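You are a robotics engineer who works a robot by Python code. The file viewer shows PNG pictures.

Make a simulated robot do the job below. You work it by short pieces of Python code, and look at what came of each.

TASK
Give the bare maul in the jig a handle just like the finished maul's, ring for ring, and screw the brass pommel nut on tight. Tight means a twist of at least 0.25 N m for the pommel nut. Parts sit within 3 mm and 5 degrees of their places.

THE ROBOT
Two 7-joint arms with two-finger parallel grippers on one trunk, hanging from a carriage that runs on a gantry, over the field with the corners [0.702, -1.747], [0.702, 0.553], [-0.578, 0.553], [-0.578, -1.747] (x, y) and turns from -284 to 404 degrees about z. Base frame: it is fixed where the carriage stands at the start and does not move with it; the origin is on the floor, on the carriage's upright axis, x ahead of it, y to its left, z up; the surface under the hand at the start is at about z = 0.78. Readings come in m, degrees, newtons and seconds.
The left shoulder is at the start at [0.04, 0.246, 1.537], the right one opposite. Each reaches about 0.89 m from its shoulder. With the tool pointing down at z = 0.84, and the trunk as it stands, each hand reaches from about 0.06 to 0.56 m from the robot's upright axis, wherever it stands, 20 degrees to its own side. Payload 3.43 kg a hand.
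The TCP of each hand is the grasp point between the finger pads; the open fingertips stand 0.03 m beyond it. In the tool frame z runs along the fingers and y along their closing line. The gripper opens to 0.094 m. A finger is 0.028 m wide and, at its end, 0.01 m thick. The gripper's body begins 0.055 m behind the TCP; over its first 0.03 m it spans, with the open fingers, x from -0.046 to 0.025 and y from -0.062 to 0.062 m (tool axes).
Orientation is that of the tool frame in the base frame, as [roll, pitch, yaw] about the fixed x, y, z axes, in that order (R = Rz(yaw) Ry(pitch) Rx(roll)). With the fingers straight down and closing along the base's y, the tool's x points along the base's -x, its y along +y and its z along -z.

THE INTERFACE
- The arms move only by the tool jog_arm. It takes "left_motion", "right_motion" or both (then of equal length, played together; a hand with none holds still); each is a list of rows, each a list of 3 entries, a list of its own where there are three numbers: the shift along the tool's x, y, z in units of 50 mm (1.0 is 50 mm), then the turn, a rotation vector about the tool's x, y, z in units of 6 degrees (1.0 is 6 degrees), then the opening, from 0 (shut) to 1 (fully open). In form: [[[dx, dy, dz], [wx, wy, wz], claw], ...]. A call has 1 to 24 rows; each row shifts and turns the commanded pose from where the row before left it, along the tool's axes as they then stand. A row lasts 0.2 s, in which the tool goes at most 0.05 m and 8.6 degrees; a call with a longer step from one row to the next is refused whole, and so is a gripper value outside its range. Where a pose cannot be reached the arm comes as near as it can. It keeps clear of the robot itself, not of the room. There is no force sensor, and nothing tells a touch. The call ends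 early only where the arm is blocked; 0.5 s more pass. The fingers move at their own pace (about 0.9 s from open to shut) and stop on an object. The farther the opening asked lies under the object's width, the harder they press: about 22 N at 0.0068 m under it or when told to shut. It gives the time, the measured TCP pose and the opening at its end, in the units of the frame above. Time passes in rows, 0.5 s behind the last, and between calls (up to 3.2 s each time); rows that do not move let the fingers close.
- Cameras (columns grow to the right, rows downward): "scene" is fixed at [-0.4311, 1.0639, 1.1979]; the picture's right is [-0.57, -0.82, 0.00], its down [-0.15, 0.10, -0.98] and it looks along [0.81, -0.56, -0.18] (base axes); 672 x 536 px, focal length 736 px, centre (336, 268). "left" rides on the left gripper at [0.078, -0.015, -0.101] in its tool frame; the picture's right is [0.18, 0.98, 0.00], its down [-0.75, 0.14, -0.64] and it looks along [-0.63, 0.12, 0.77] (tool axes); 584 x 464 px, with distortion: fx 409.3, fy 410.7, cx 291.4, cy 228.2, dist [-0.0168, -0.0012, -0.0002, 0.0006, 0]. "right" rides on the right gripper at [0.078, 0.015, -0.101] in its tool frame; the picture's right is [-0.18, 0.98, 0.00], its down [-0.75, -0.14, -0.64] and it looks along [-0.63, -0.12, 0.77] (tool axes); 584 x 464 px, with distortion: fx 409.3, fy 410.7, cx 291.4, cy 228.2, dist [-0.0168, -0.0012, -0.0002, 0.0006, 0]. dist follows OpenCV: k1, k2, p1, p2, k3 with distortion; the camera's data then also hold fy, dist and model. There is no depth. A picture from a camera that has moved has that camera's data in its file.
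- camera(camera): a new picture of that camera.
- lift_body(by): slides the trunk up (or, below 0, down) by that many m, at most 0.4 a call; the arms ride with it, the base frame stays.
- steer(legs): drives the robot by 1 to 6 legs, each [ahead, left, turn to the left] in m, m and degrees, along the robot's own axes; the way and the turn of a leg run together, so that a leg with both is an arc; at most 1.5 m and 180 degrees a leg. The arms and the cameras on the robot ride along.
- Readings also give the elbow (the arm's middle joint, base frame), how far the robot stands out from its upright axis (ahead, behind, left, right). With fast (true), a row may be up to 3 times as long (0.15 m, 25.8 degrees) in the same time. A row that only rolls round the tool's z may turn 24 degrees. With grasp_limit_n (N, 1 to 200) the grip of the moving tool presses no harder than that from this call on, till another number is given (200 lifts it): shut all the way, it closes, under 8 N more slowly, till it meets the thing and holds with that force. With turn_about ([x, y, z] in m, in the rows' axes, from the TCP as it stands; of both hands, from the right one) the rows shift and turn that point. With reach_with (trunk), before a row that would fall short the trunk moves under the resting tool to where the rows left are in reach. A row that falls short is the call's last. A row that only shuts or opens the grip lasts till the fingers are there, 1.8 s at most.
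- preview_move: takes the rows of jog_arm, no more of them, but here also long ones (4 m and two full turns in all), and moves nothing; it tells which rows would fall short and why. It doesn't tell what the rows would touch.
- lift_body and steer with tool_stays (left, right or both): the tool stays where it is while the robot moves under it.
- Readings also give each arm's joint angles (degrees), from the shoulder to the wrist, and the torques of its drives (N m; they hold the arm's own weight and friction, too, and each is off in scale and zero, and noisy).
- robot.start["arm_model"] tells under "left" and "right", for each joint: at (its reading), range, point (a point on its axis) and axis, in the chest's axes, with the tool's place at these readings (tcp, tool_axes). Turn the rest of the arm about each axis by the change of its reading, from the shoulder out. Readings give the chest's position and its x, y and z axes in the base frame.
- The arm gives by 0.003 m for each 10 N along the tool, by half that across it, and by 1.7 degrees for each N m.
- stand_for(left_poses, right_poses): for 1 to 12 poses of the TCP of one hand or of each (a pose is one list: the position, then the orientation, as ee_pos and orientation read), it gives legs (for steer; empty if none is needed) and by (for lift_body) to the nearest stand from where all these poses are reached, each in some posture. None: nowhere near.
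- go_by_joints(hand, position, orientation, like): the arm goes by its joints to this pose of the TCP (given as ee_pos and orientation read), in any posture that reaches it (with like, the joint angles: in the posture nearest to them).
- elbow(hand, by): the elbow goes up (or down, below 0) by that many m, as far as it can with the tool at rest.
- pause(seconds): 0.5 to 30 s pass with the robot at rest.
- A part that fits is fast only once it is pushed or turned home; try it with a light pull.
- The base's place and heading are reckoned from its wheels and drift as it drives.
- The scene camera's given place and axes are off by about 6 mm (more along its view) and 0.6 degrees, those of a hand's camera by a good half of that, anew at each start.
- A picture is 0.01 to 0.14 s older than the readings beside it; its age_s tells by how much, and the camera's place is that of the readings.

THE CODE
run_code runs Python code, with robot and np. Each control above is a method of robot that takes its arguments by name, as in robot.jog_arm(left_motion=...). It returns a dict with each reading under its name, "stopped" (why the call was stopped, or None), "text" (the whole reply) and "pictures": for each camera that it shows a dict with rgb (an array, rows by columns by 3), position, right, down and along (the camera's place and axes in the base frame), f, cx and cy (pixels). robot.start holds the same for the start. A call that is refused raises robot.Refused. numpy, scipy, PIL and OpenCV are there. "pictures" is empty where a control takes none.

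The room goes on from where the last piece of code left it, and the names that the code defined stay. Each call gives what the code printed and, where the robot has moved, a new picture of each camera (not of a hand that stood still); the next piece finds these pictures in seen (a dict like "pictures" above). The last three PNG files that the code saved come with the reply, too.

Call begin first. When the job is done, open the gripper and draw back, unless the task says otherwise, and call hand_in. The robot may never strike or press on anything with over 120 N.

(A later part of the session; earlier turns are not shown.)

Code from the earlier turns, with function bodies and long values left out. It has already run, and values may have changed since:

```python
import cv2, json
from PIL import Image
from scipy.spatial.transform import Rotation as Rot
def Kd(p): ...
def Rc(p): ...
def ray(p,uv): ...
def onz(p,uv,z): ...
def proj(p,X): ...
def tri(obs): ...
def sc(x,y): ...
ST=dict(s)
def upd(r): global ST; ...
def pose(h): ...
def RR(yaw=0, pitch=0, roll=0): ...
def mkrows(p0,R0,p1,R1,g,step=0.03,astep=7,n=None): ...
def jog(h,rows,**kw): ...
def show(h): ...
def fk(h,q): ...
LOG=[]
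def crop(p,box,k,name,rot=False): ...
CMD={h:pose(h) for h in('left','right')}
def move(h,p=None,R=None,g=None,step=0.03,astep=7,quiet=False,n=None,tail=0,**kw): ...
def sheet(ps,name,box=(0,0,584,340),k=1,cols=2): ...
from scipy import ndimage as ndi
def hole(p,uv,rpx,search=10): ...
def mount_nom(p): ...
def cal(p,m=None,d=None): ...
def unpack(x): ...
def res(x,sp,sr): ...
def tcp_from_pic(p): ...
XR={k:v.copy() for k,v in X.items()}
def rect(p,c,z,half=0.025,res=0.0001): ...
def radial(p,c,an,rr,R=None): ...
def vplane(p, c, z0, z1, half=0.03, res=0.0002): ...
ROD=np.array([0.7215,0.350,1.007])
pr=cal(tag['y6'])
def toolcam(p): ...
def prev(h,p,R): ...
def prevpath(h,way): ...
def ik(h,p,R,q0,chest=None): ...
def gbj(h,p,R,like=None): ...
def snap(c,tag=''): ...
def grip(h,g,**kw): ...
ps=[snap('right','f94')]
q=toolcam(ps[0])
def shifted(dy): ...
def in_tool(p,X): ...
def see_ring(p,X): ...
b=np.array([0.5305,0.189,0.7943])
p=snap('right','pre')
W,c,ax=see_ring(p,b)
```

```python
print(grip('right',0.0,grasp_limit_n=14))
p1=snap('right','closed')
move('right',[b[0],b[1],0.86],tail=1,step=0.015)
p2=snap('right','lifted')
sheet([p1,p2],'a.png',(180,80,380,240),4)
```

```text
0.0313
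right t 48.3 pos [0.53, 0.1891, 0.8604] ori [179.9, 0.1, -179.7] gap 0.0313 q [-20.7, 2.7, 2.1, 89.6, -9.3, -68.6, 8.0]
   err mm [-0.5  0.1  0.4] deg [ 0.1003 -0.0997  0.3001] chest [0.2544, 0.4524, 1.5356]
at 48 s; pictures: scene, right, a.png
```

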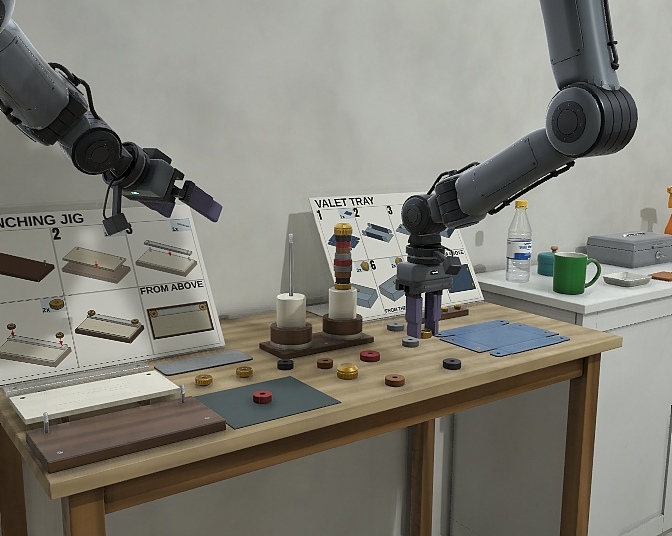

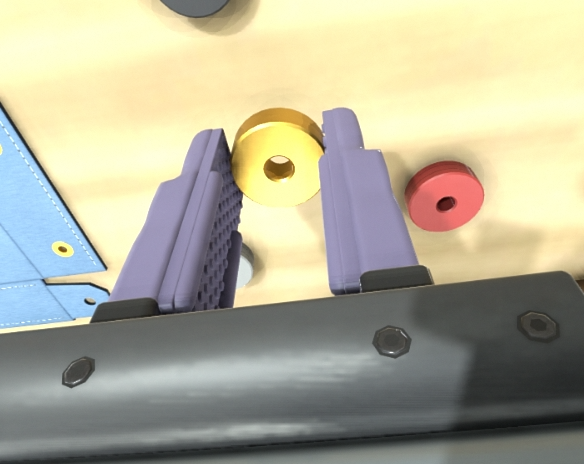

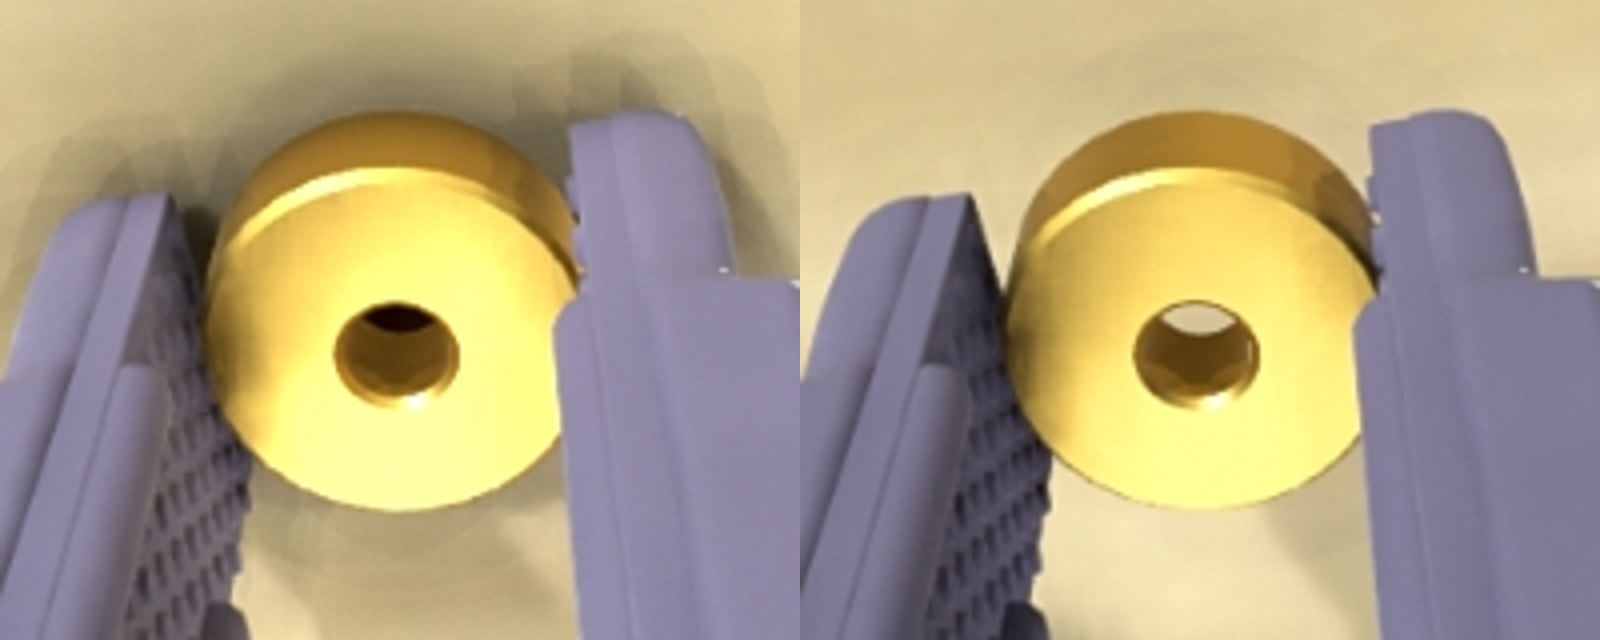

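```python
YAW=20
move('right',[0.56,0.25,0.98],RR(10),quiet=True)
move('right',[0.63,0.33,1.08],RR(YAW),quiet=True)
move('right',[ROD[0],ROD[1],1.08],RR(YAW),tail=2)
LV=(np.array([0.675,0.50,1.025]),RR(-77,pitch=-60))
move('left',*LV,tail=2)
pr=snap('right','hov'); pl=snap('left','hov')
crop(pr,(160,0,400,240),4,'a.png'); crop(pl,(160,0,420,300),3,'b.png',True)
```

```text
["right hand out of reach, approached as far as the arm can: row 4 (row 4: the arm would meet the robot's body; short by 0.013 m and 1.0 degrees)"]
right t 50.9 pos [0.6078, 0.3065, 1.0511] ori [-179.9, 0.1, -162.7] gap 0.0313 q [-10.7, -0.1, -12.6, 112.3, -12.1, -102.1, 7.5]
   err mm [-22.2 -23.5 -28.9] deg [-0.0628 -0.1267 -2.7001] chest [0.2543, 0.4524, 1.5356]
Traceback (most recent call last):
  File "code22", line 4, in <module>
    move('right',[0.63,0.33,1.08],RR(YAW),quiet=True)
    ~~~~^^^^^^^^^^^^^^^^^^^^^^^^^^^^^^^^^^^^^^^^^^^^^
  File "code8", line 16, in move
    if bad: raise RuntimeError('move fell short')
            ^^^^^^^^^^^^^^^^^^^^^^^^^^^^^^^^^^^^^
RuntimeError: move fell short
at 51 s; pictures: scene, right
```

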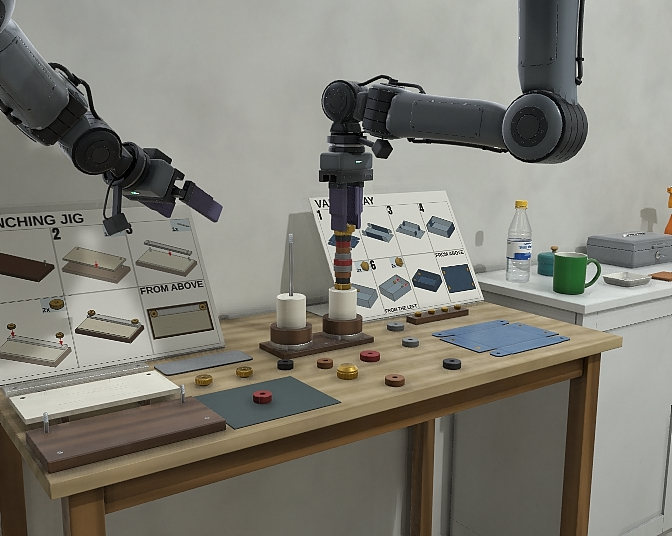

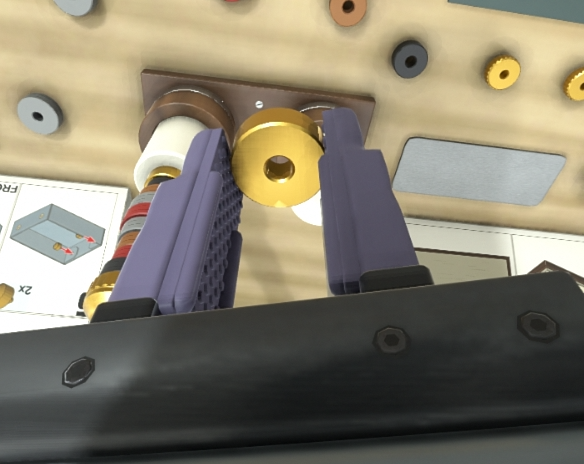

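```python
for yaw in(0,10,-10):
    prevpath('right',[([0.66,0.335,1.06],RR(yaw)),([ROD[0],ROD[1],1.065],RR(yaw)),([ROD[0],ROD[1],0.96],RR(yaw))])
    print(ik('right',np.array([ROD[0],ROD[1],1.065]),RR(yaw),np.array(ST['right_joint angles'])))
```

```text
5 every row is in reach
(array([   9.5749,   -3.8881,  -16.9318,   92.1189,   -4.1249, -102.4402,   21.3747]), np.float64(0.0009530224089912751), array([0.38  , 0.2383, 1.2079]))
4 every row is in reach
(array([   9.4638,   -4.4888,  -15.6214,   92.041 ,   -7.9909, -102.4836,   13.962 ]), np.float64(0.0007071445542461419), array([0.3795, 0.2412, 1.2081]))
5 every row is in reach
(array([   9.738 ,   -3.3031,  -18.2418,   92.146 ,   -0.2548, -102.4243,   28.7858]), np.float64(0.001272631439283687), array([0.3808, 0.2355, 1.2078]))
at 51 s; pictures: scene
```

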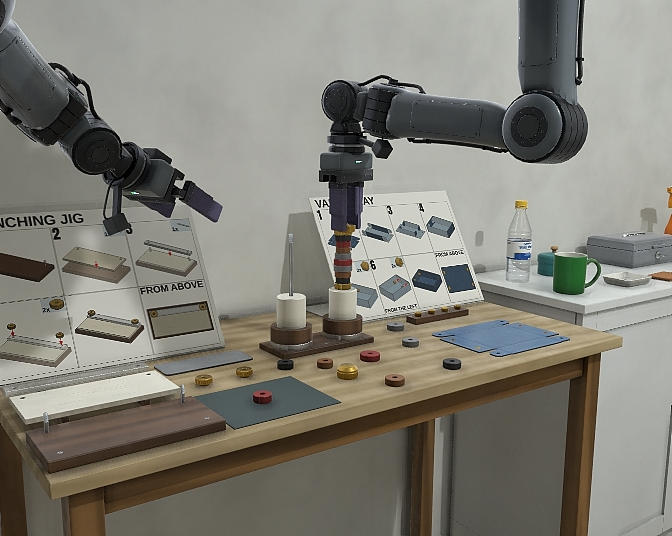

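```python
YAW=0
move('right',[0.66,0.335,1.06],RR(YAW),quiet=True)
move('right',[ROD[0],ROD[1],1.063],RR(YAW),tail=2,step=0.02)
LV=(np.array([0.69,0.50,1.025]),RR(-82,pitch=-60))
move('left',*LV,tail=2)
pr=snap('right','hov'); pl=snap('left','hov')
crop(pr,(160,0,400,240),4,'a.png'); crop(pl,(160,0,420,300),3,'b.png',True)
```

```text
right t 53.2 pos [0.7226, 0.3498, 1.0645] ori [179.8, 0.0, 179.9] gap 0.0313 q [9.7, -3.9, -16.2, 91.7, -4.5, -102.1, 21.6]
   err mm [ 1.1 -0.2  1.5] deg [ 0.2    -0.0002 -0.1   ] chest [0.2543, 0.4524, 1.5356]
left t 54.9 pos [0.6898, 0.4982, 1.0249] ori [-179.9, 59.9, 98.1] gap 0.0938 q [23.1, 32.2, -51.5, 80.3, -44.5, 8.6, 16.8]
   err mm [-0.2 -1.8 -0.1] deg [0.092  0.0636 0.0134] chest [0.2544, 0.4523, 1.5356]
at 55 s; pictures: scene, right, left, a.png, b.png
```

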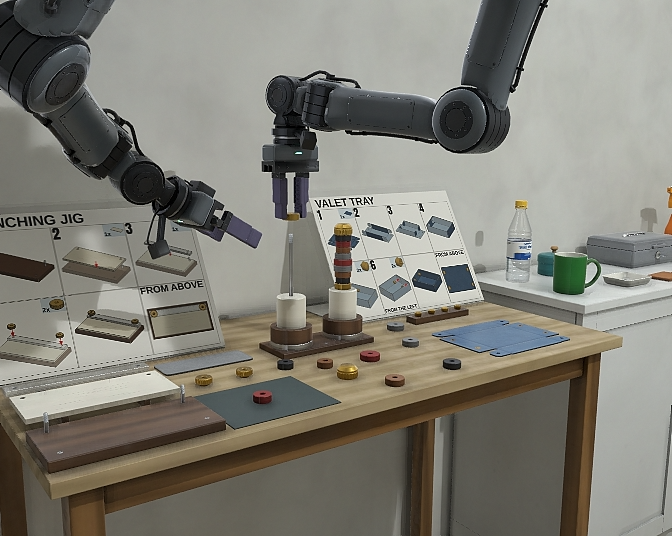

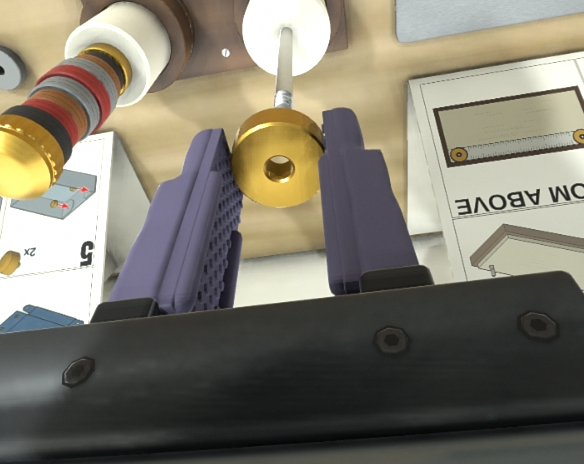

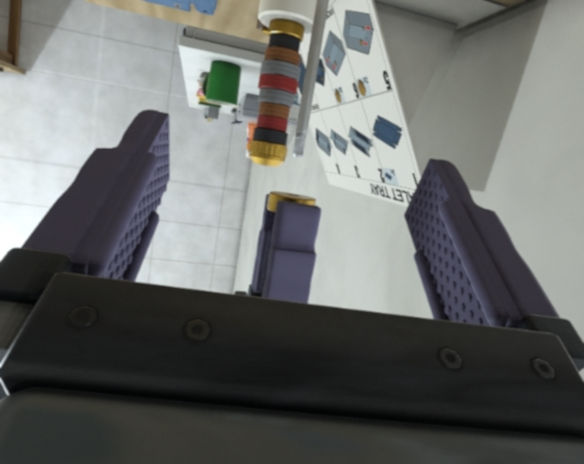

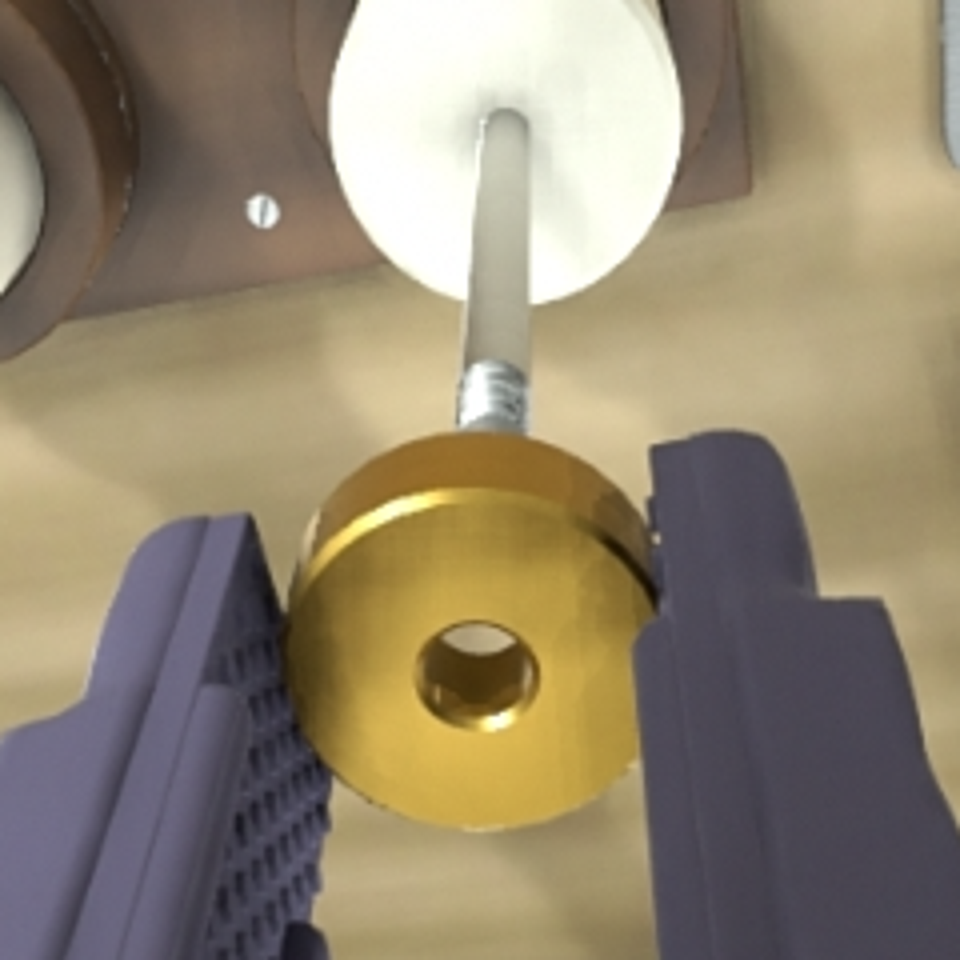

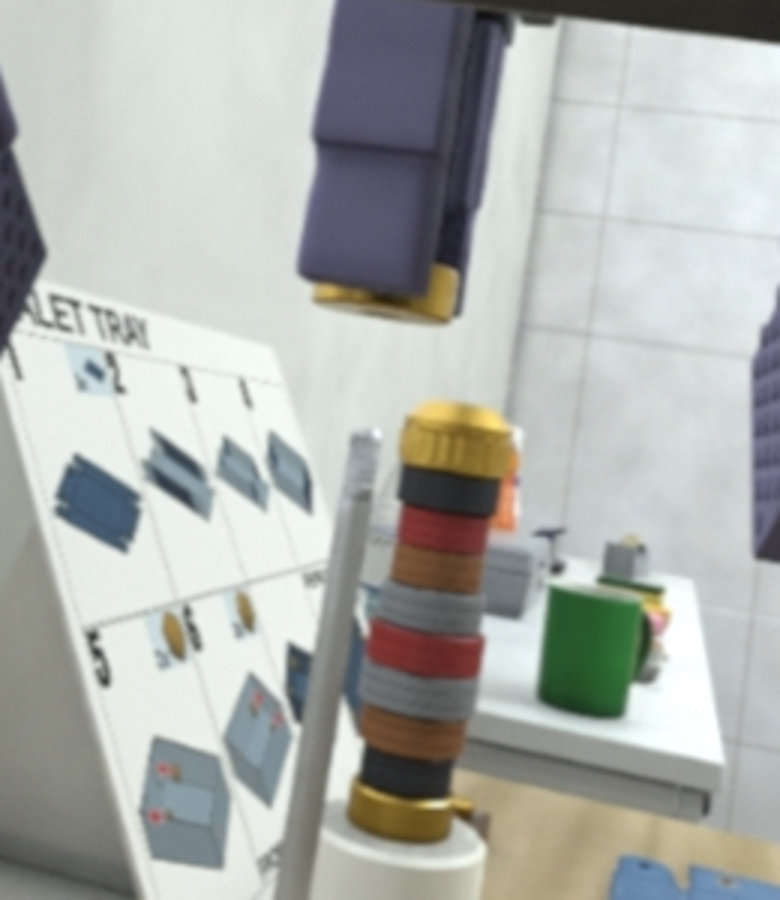

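```python
def grid(im,ss,zz,ds=0.002,dz=0.005):
    im=im.copy(); res=ss[1]-ss[0]
    for s_ in np.arange(-0.03,0.0301,ds):
        j=int(round((s_-ss[0])/res))
        if 0<=j<im.shape[1]:
            L=14 if abs(round(s_*1000))%10==0 else 7
            im[:L,j]=(255,0,0); im[-L:,j]=(255,0,0)
    j=int(round(-ss[0]/res)); im[::6,j]=(0,255,0)
    for z in np.arange(0.85,1.1,dz):
        i=int(round((zz[0]-z)/res))
        if 0<=i<im.shape[0]:
            im[i,:8]=(255,0,0); cv2.putText(im,'%.0f'%(z*1000),(9,i+4),0,0.4,(255,0,0),1)
    return im
im,ss,zz,rg=vplane(pl,ROD,0.97,1.055,0.03,0.0001)
qr=cal(pr)
im2,_,_,rg2=vplane(qr,ROD,0.97,1.055,0.03,0.0001)
Image.fromarray(np.hstack([grid(im,ss,zz),grid(im2,ss,zz)])).save('a.png'); print(rg,rg2)
def prof(im,ss,zz,z0,z1):
    m=(zz>=z0)&(zz<=z1); return im[m].astype(float).mean(0)
import matplotlib; matplotlib.use('Agg')
```

```text
[-0.9727 -0.2321  0.    ] [-0.234  -0.9722  0.    ]
Traceback (most recent call last):
  File "code25", line 21, in <module>
    import matplotlib; matplotlib.use('Agg')
    ^^^^^^^^^^^^^^^^^
ModuleNotFoundError: No module named 'matplotlib'
at 55 s; pictures: a.png
```

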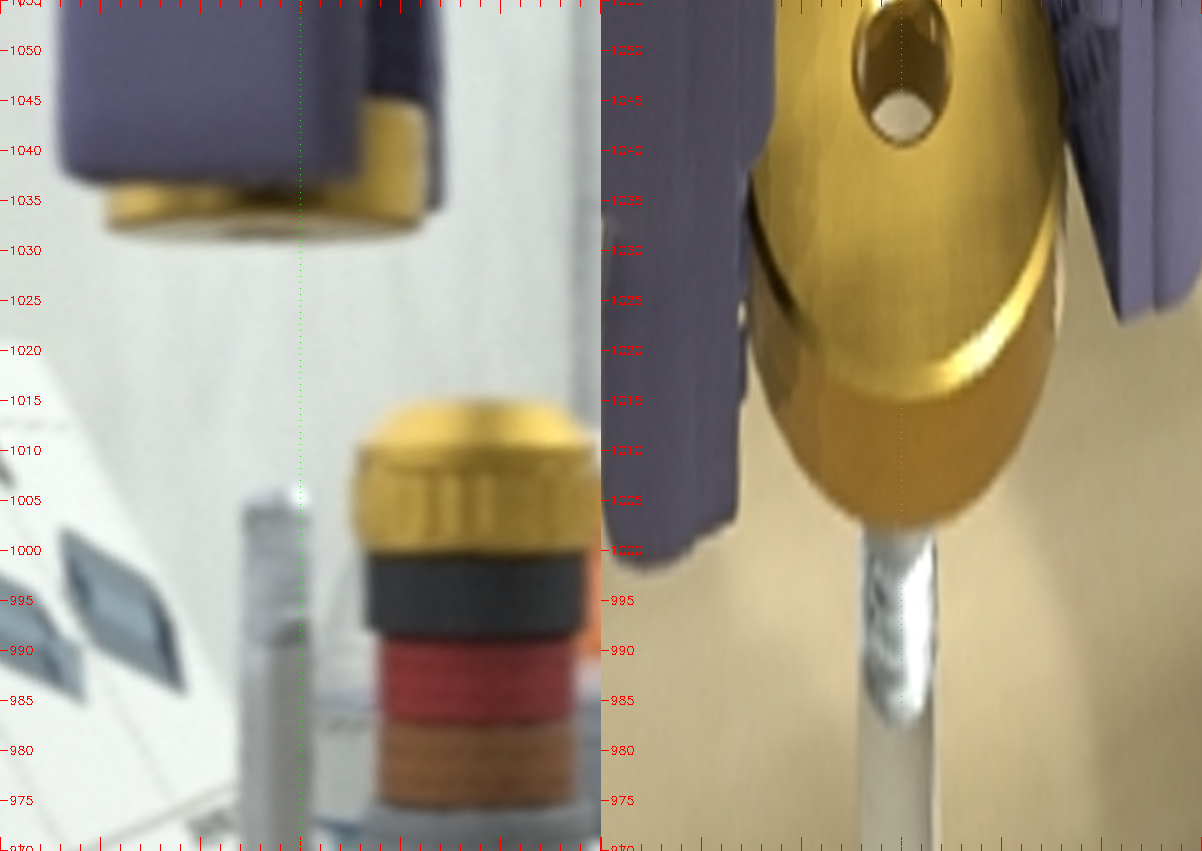

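```python
def look(name='a.png',z0=0.975,z1=1.035):
    global pr,pl,IM,IM2,ss,zz,rg,rg2
    pr=snap('right','al'); pl=snap('left','al')
    IM,ss,zz,rg=vplane(pl,ROD,z0,z1,0.03,0.0001)
    IM2,_,_,rg2=vplane(cal(pr),ROD,z0-0.03,z1,0.03,0.0001)
    A=grid(IM,ss,zz); Bm=grid(IM2,ss,np.arange(z1,z0-0.03-1e-9,-0.0001))
    A=np.vstack([A,np.asarray(Image.fromarray(pl['rgb'][60:260,100:500]).rotate(180).resize((A.shape[1],Bm.shape[0]-A.shape[0])))])
    Image.fromarray(np.hstack([A,Bm])).save(name)
    print('tcp',pr['tcp'],'gap',pr['gap'])
def edges(im,z0,z1,c,w,tol=0.002,zz_=None):
    z=zz if zz_ is None else zz_
    pf=im[:len(z)][(z>=z0)&(z<=z1)].astype(float).mean(0)
    d=np.linalg.norm(ndi.gaussian_filter1d(pf,3,axis=0,order=1),axis=1); out=[]
    for e in(c-w/2,c+w/2):
        m=np.abs(ss-e)<tol; out.append(ss[m][d[m].argmax()])
    return round(1000*(out[0]+out[1])/2,2),round(1000*(out[1]-out[0]),2)
move('right',[ROD[0]-0.0003,ROD[1],1.042],tail=2,step=0.007)
look()
print('rod',edges(IM,0.978,0.988,-0.002,0.0078),edges(IM,0.993,1.003,-0.002,0.0074))
print('ring',edges(IM,1.0125,1.014,-0.002,0.032))
```

```text
right t 56.2 pos [0.7228, 0.35, 1.0434] ori [179.8, 0.0, 179.9] gap 0.0313 q [9.4, -3.6, -16.4, 88.7, -4.4, -98.8, 21.7]
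   err mm [1.6 0.  1.4] deg [ 0.2    -0.0002 -0.1   ] chest [0.2544, 0.4524, 1.5356]
tcp [0.7232 0.3494 1.0429] gap 0.0313
rod (np.float64(-2.45), np.float64(7.5)) (np.float64(-2.4), np.float64(6.8))
ring (np.float64(-3.75), np.float64(31.7))
at 56 s; pictures: scene, right, a.png
```

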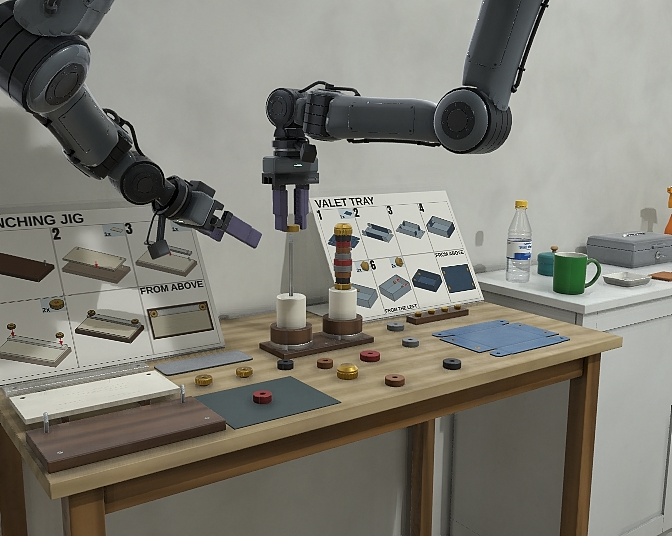

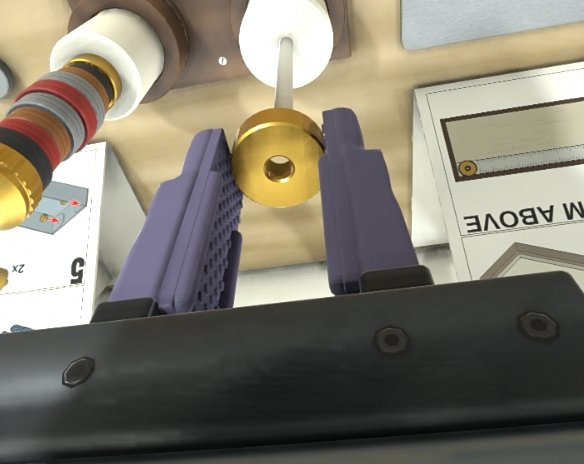

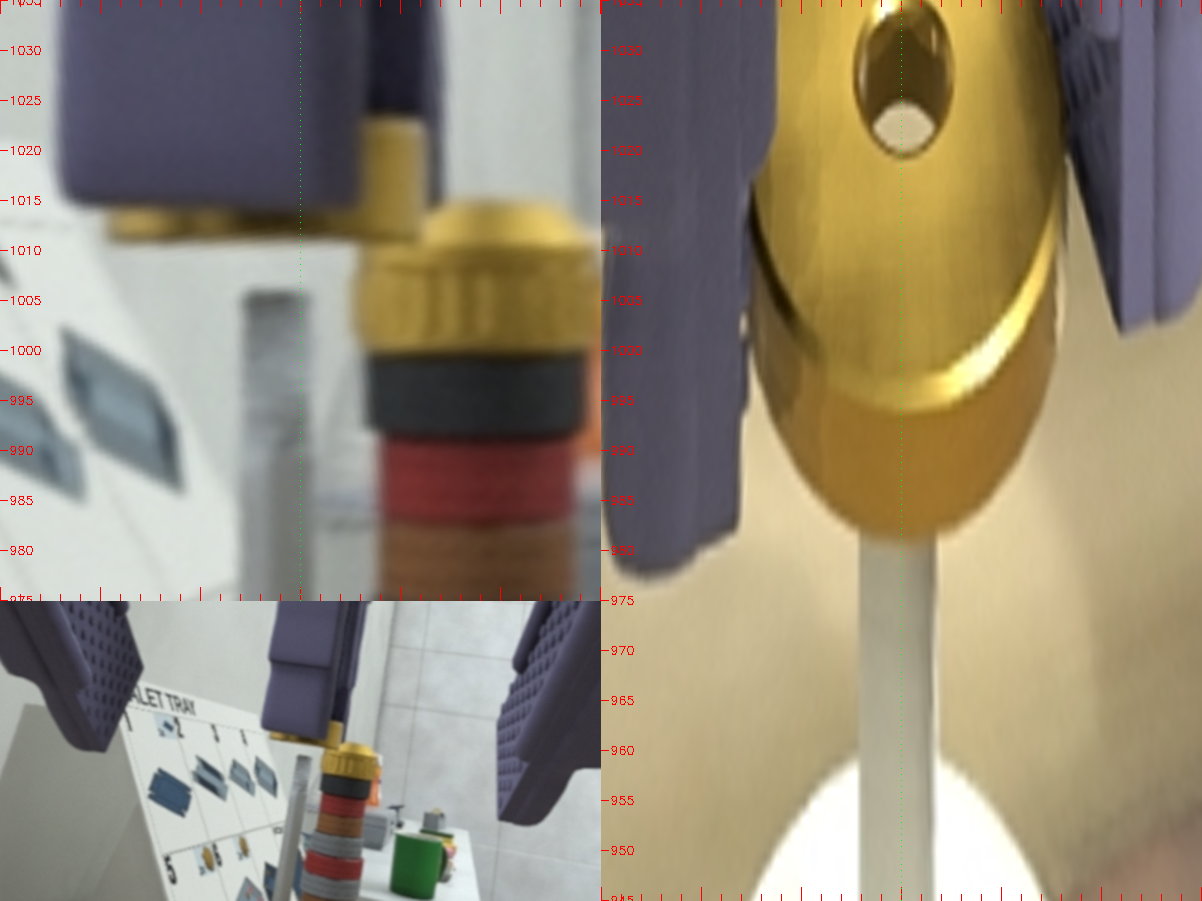

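```python
def nudge(dx=0,dy=0,dz=0,h='right',step=0.004,tail=1,quiet=True):
    return move(h,CMD[h][0]+np.array([dx,dy,dz])/1000,step=step,tail=tail,quiet=quiet)
def solve2(a,b): return np.linalg.solve(np.array([rg[:2],rg2[:2]]),[a,b])
def own_off(zt=0.0183):
    q=cal(pr); Xh=pr['tcp']+pr['R'].apply([0,0,zt]); W,c,ax=see_ring(pr,Xh)
    return (W-ROD)@rg2*1000,in_tool(pr,W)*1000,ax
nudge(-1.7,0.8,-2)
look()
z2=np.arange(1.035,0.945-1e-9,-0.0001)
print('rod',edges(IM,0.978,0.988,-0.002,0.0078),edges(IM,0.993,1.003,-0.002,0.0074))
print('ring',edges(IM,1.0105,1.012,-0.002,0.032))
print('own hole',own_off(),'rod',edges(IM2,0.962,0.975,0,0.008,zz_=z2))
```

```text
tcp [0.7211 0.3511 1.0405] gap 0.0313
rod (np.float64(-2.5), np.float64(7.4)) (np.float64(-2.4), np.float64(6.8))
ring (np.float64(-2.7), np.float64(31.0))
own hole (np.float64(-0.6252130352792359), array([-0.7137, -0.5457, 18.2992]), array([ 7.0868, 11.1568])) rod (np.float64(-0.85), np.float64(7.5))
at 57 s; pictures: scene, a.png
```

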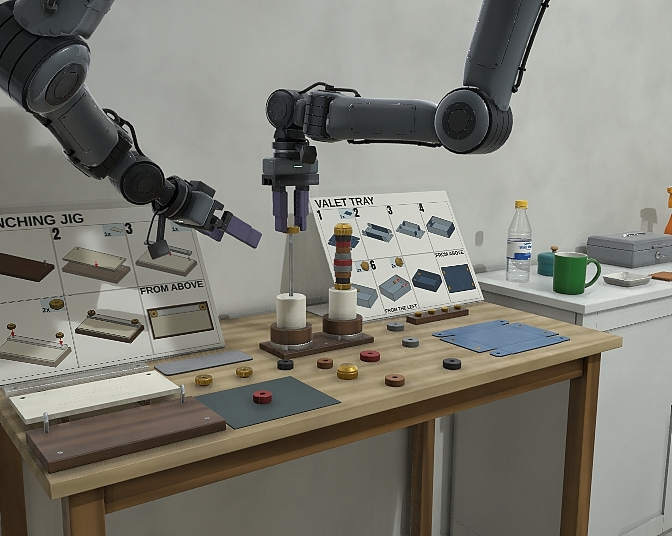

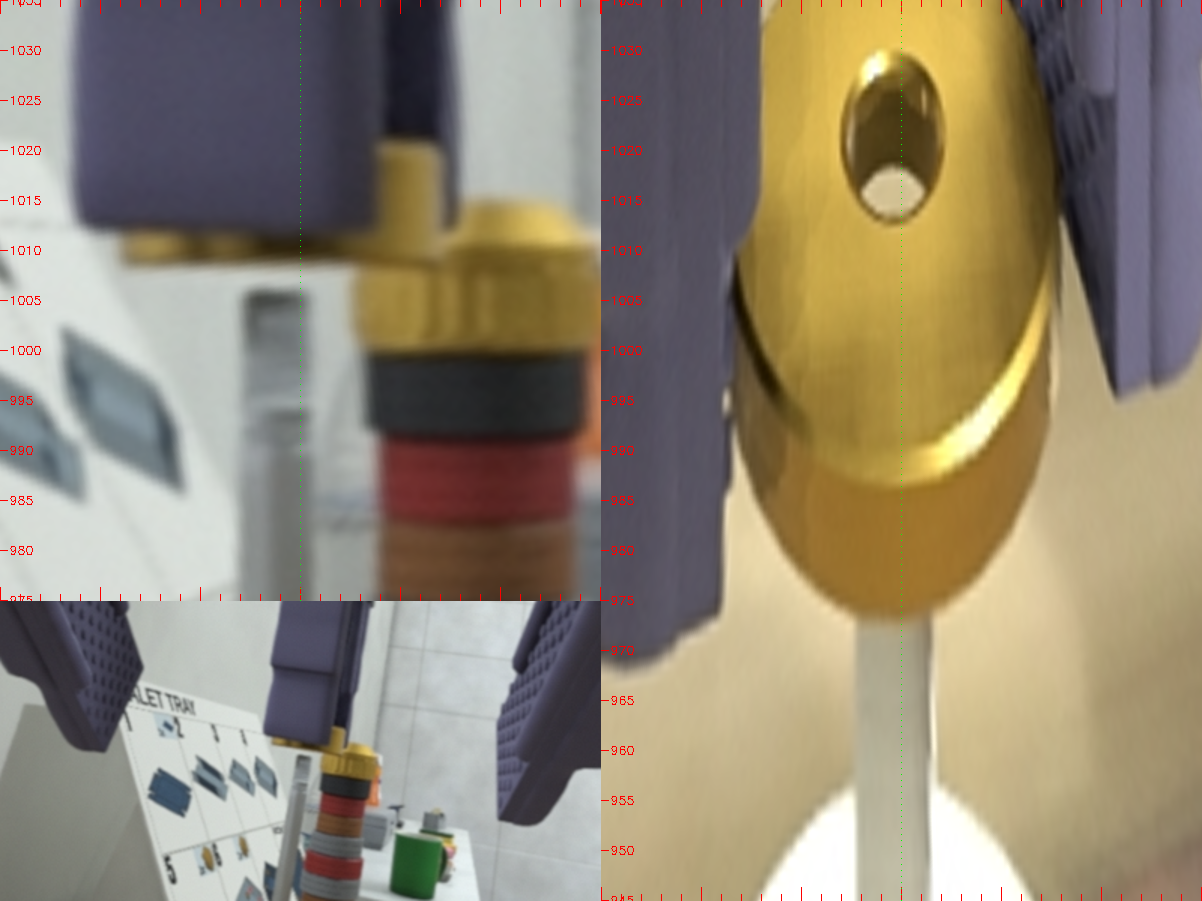

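```python
nudge(0.3,-0.3,0)
nudge(0,0,-8,step=0.002,quiet=False)
look()
```

```text
right t 58.7 pos [0.7213, 0.3525, 1.0325] ori [179.9, 0.0, 179.9] gap 0.0313 q [9.3, -3.5, -16.9, 87.4, -4.2, -97.3, 22.0]
   err mm [1.5 2.  0.5] deg [ 0.1    -0.0001 -0.1   ] chest [0.2544, 0.4524, 1.5356]
tcp [0.722  0.3521 1.033 ] gap 0.0313
at 59 s; pictures: scene, right, a.png
```

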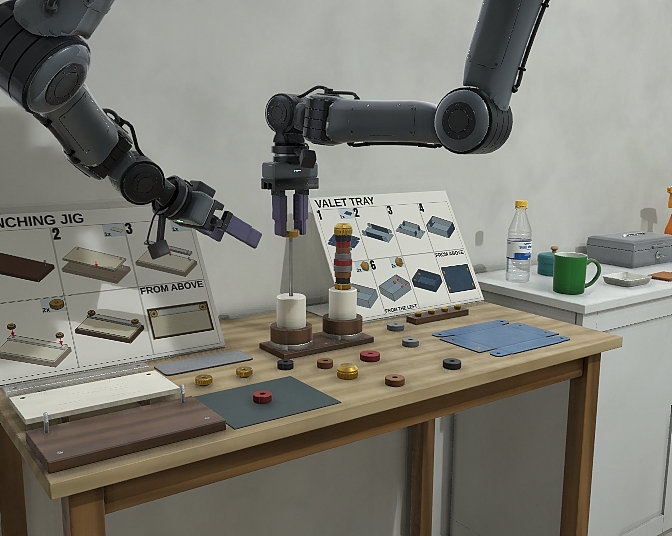

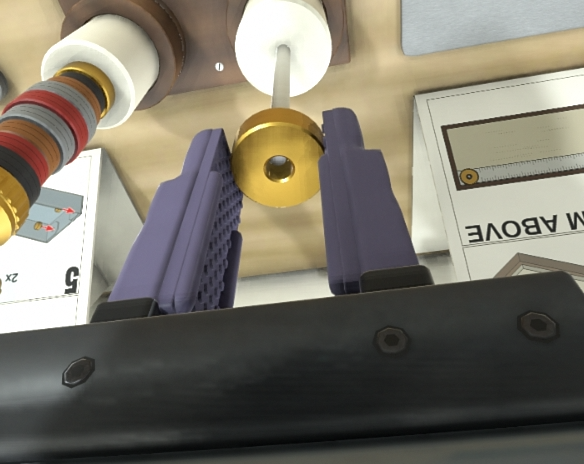

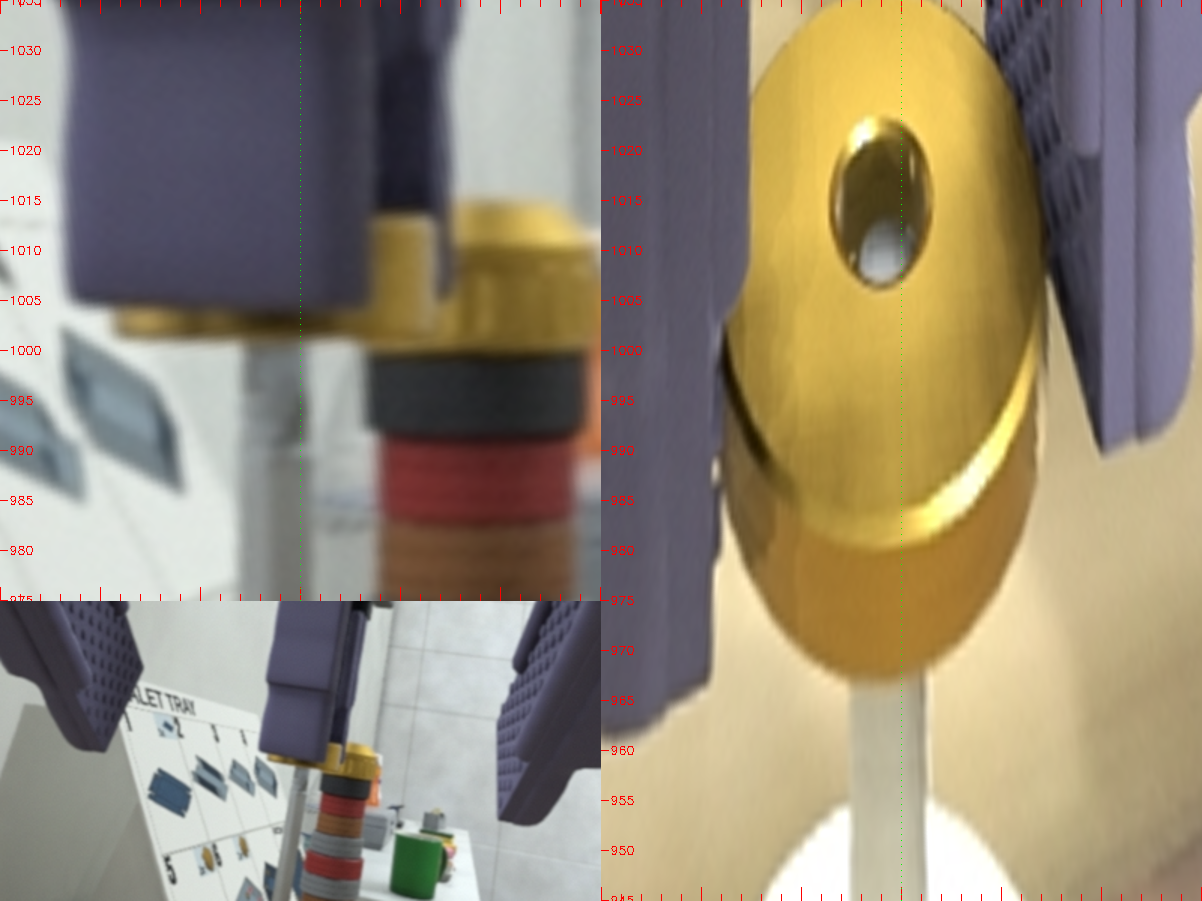

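```python
nudge(-0.2,-0.8,0)
nudge(0,0,-32,step=0.004,quiet=False)
look(z0=0.95,z1=1.01)
```

```text
right t 61.5 pos [0.7198, 0.3513, 1.0011] ori [179.8, 0.0, 179.9] gap 0.0313 q [9.1, -3.1, -17.0, 82.7, -4.1, -92.3, 21.9]
   err mm [0.2 1.6 1.1] deg [ 0.2    -0.0002 -0.1   ] chest [0.2544, 0.4525, 1.5356]
tcp [0.7207 0.3503 1.0009] gap 0.0313
at 62 s; pictures: scene, right, a.png
```

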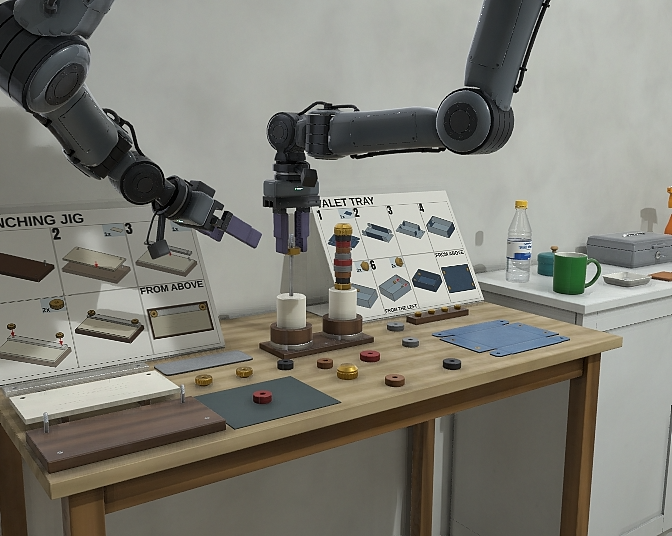

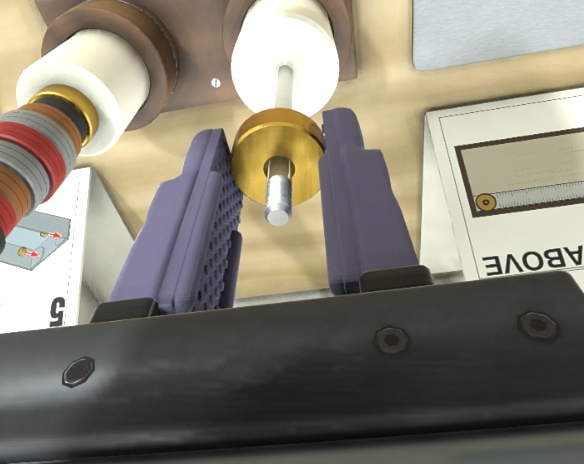

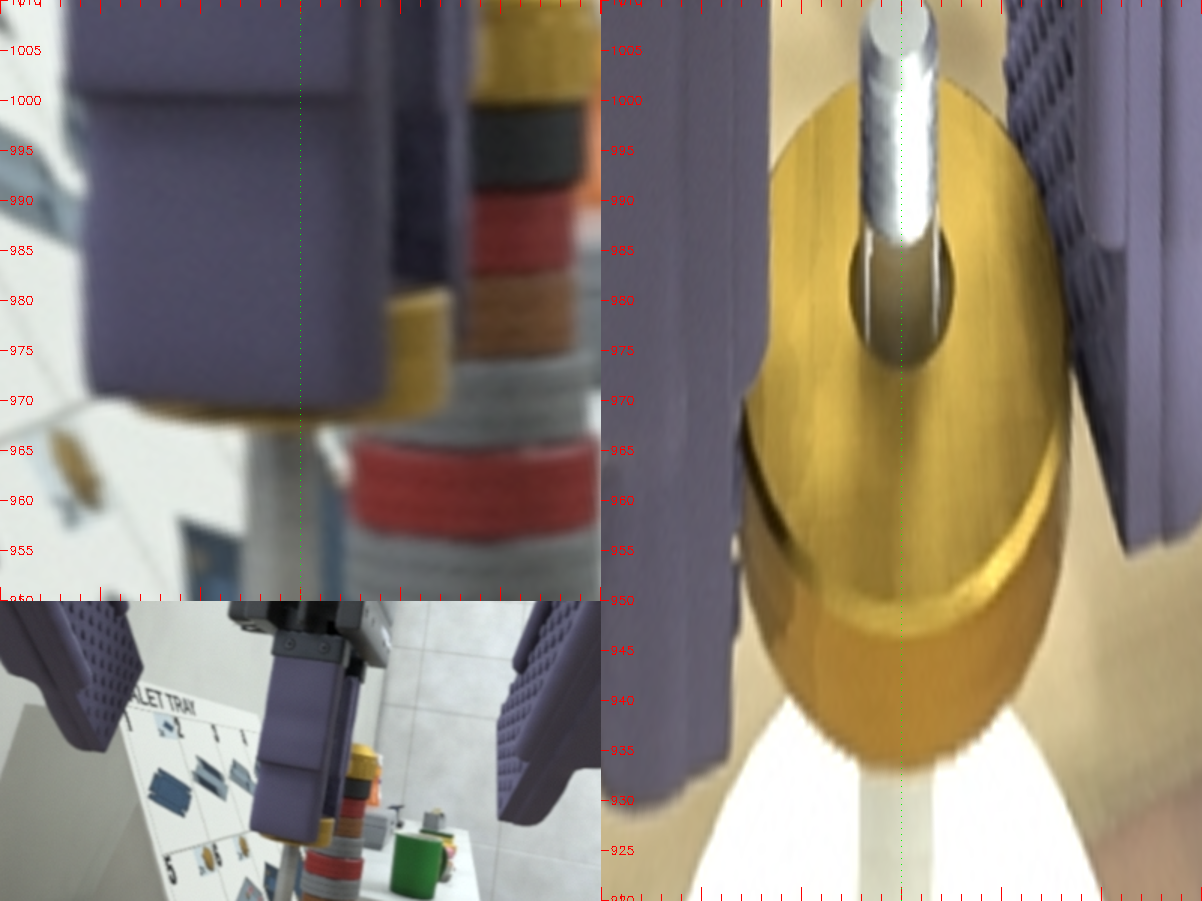

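```python
nudge(0.4,0.2,-42,step=0.006,quiet=False)
pa=snap('right','low')
print(grip('right',0.46))
pb=snap('right','rel')
move('right',[ROD[0],ROD[1],1.06],step=0.02,tail=1)
pl=snap('left','after')
sheet([pa,pb,pl['rgb'][:340][::-1,::-1]],'a.png')
```

```text
right t 63.5 pos [0.7201, 0.351, 0.9568] ori [179.8, 0.0, 179.9] gap 0.0313 q [10.1, -3.0, -17.5, 74.6, -3.7, -85.1, 22.0]
   err mm [ 0.1  1.1 -1.2] deg [ 0.2    -0.0002 -0.1   ] chest [0.2544, 0.4524, 1.5356]
0.0434
right t 66.2 pos [0.7237, 0.3483, 1.0616] ori [179.8, 0.0, 179.9] gap 0.0434 q [9.6, -3.8, -16.3, 91.3, -3.9, -101.6, 21.1]
   err mm [ 2.2 -1.7  1.6] deg [ 0.2    -0.0002 -0.1   ] chest [0.2544, 0.4524, 1.5356]
at 66 s; pictures: scene, right, a.png
```

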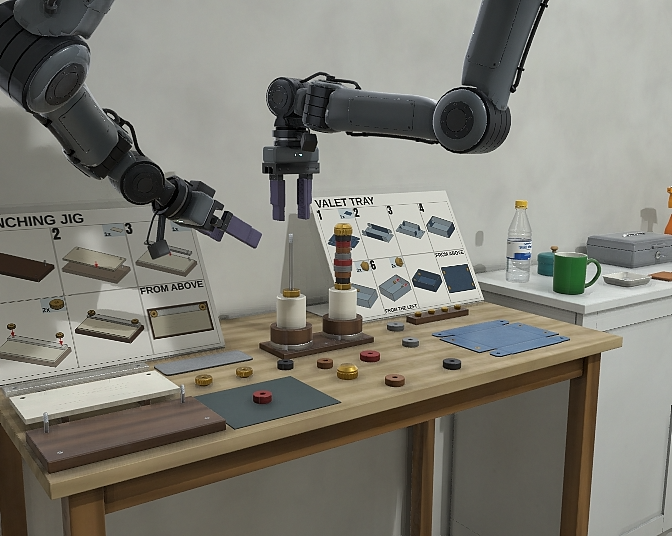

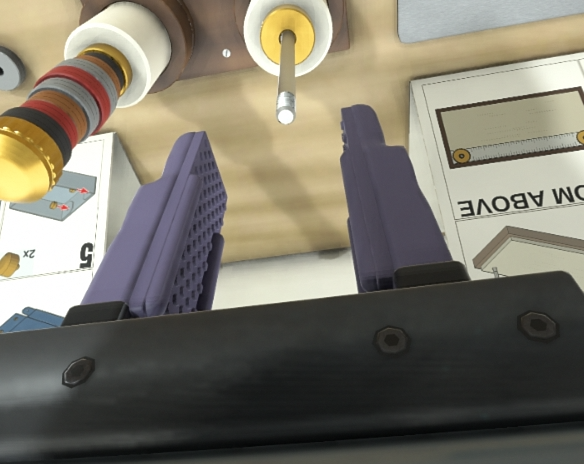

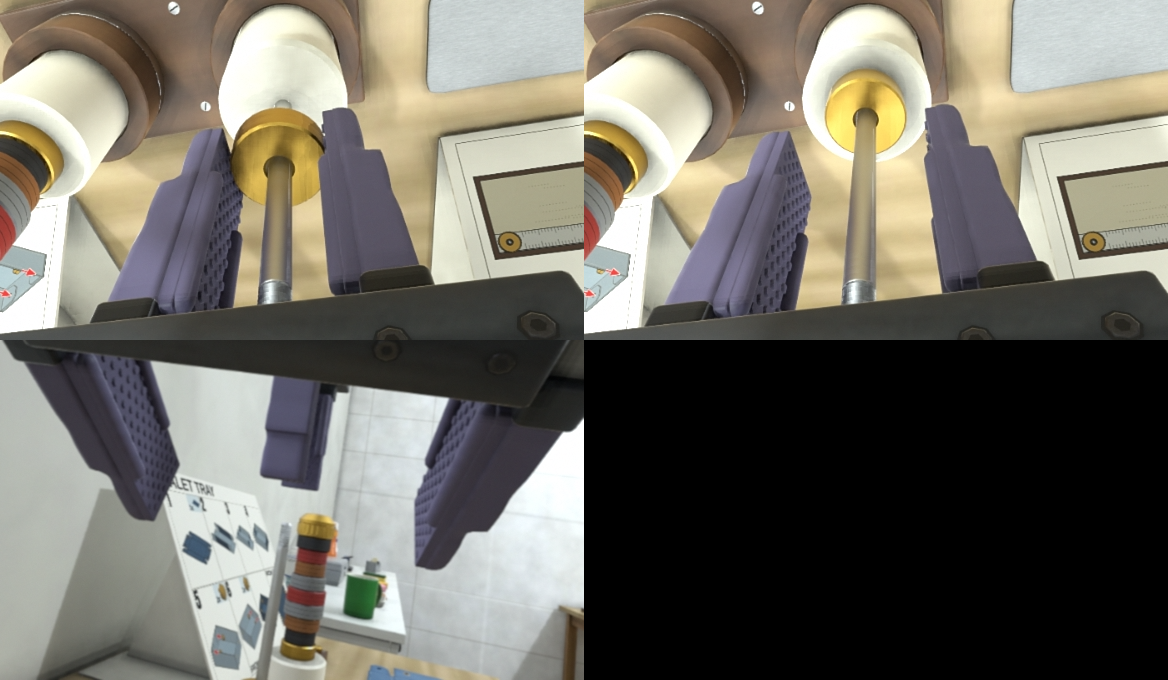

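```python
ROD=np.array([0.7213,0.3505,1.0065])
LB=(np.array([0.66,0.64,1.07]),RR(-75,pitch=-60))
DIA={'brass':32,'blackB':28,'brownA':32,'grayA':36,'redA':36,'grayB':32,'brownB':28,'redB':28,'blackA':32}
def pick(k,yaw=0,R=None):
    global ZT,PK
    b=XR[k].copy(); R=RR(yaw) if R is None else R
    move('right',[b[0],b[1],0.86],R,g=(DIA[k]+24)/94,tail=2,quiet=True,step=0.025)
    p0=snap('right','hov'); W,c,ax=see_ring(p0,b); print('seen',W,'shift',(W-b)*1000,ax)
    assert np.linalg.norm(W-b)<0.004
    e=p0['tcp']-CMD['right'][0]
    move('right',[W[0]-e[0]/2,W[1]-e[1]/2,b[2]+0.026],tail=1,step=0.012,quiet=True)
    p=snap('right','pre'); W,c,ax=see_ring(p,b); d=W+[0,0,0.0183]-p['tcp']; print('d',d*1000)
    assert np.linalg.norm(d[:2])<0.004 and -0.011<d[2]<-0.004
    nudge(*(d*1000),step=0.004,tail=2)
    p=snap('right','pre'); W,c,ax=see_ring(p,b); t=in_tool(p,W); print('in tool',t*1000,ax); ZT=t[2]
    assert abs(t[1])<0.003 and 0.016<t[2]<0.0215
    gap=grip('right',0.0,grasp_limit_n=14); p1=snap('right','closed')
    nudge(0,0,50,step=0.015); p2=snap('right','lifted'); print('gap',gap,p2['gap']); PK=p2
    sheet([p0,p,p1,p2],'a.png',(150,40,410,240),2)
move('left',*LB,quiet=True)
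move('right',[0.64,0.39,1.05],RR(-20),quiet=True)
move('right',[0.63,0.41,0.93],RR(-30),quiet=True)
pick('blackB',-30)
```

```text
seen [0.6364 0.4142 0.7942] shift [-1.3714 -0.4325  0.    ] [8.868  9.8273]
d [-0.3385 -1.2302 -8.6295]
in tool [ 0.8297  0.0893 17.7157] [8.4029 9.9273]
gap 0.0292 0.0292
at 77 s; pictures: scene, right, left, a.png
```

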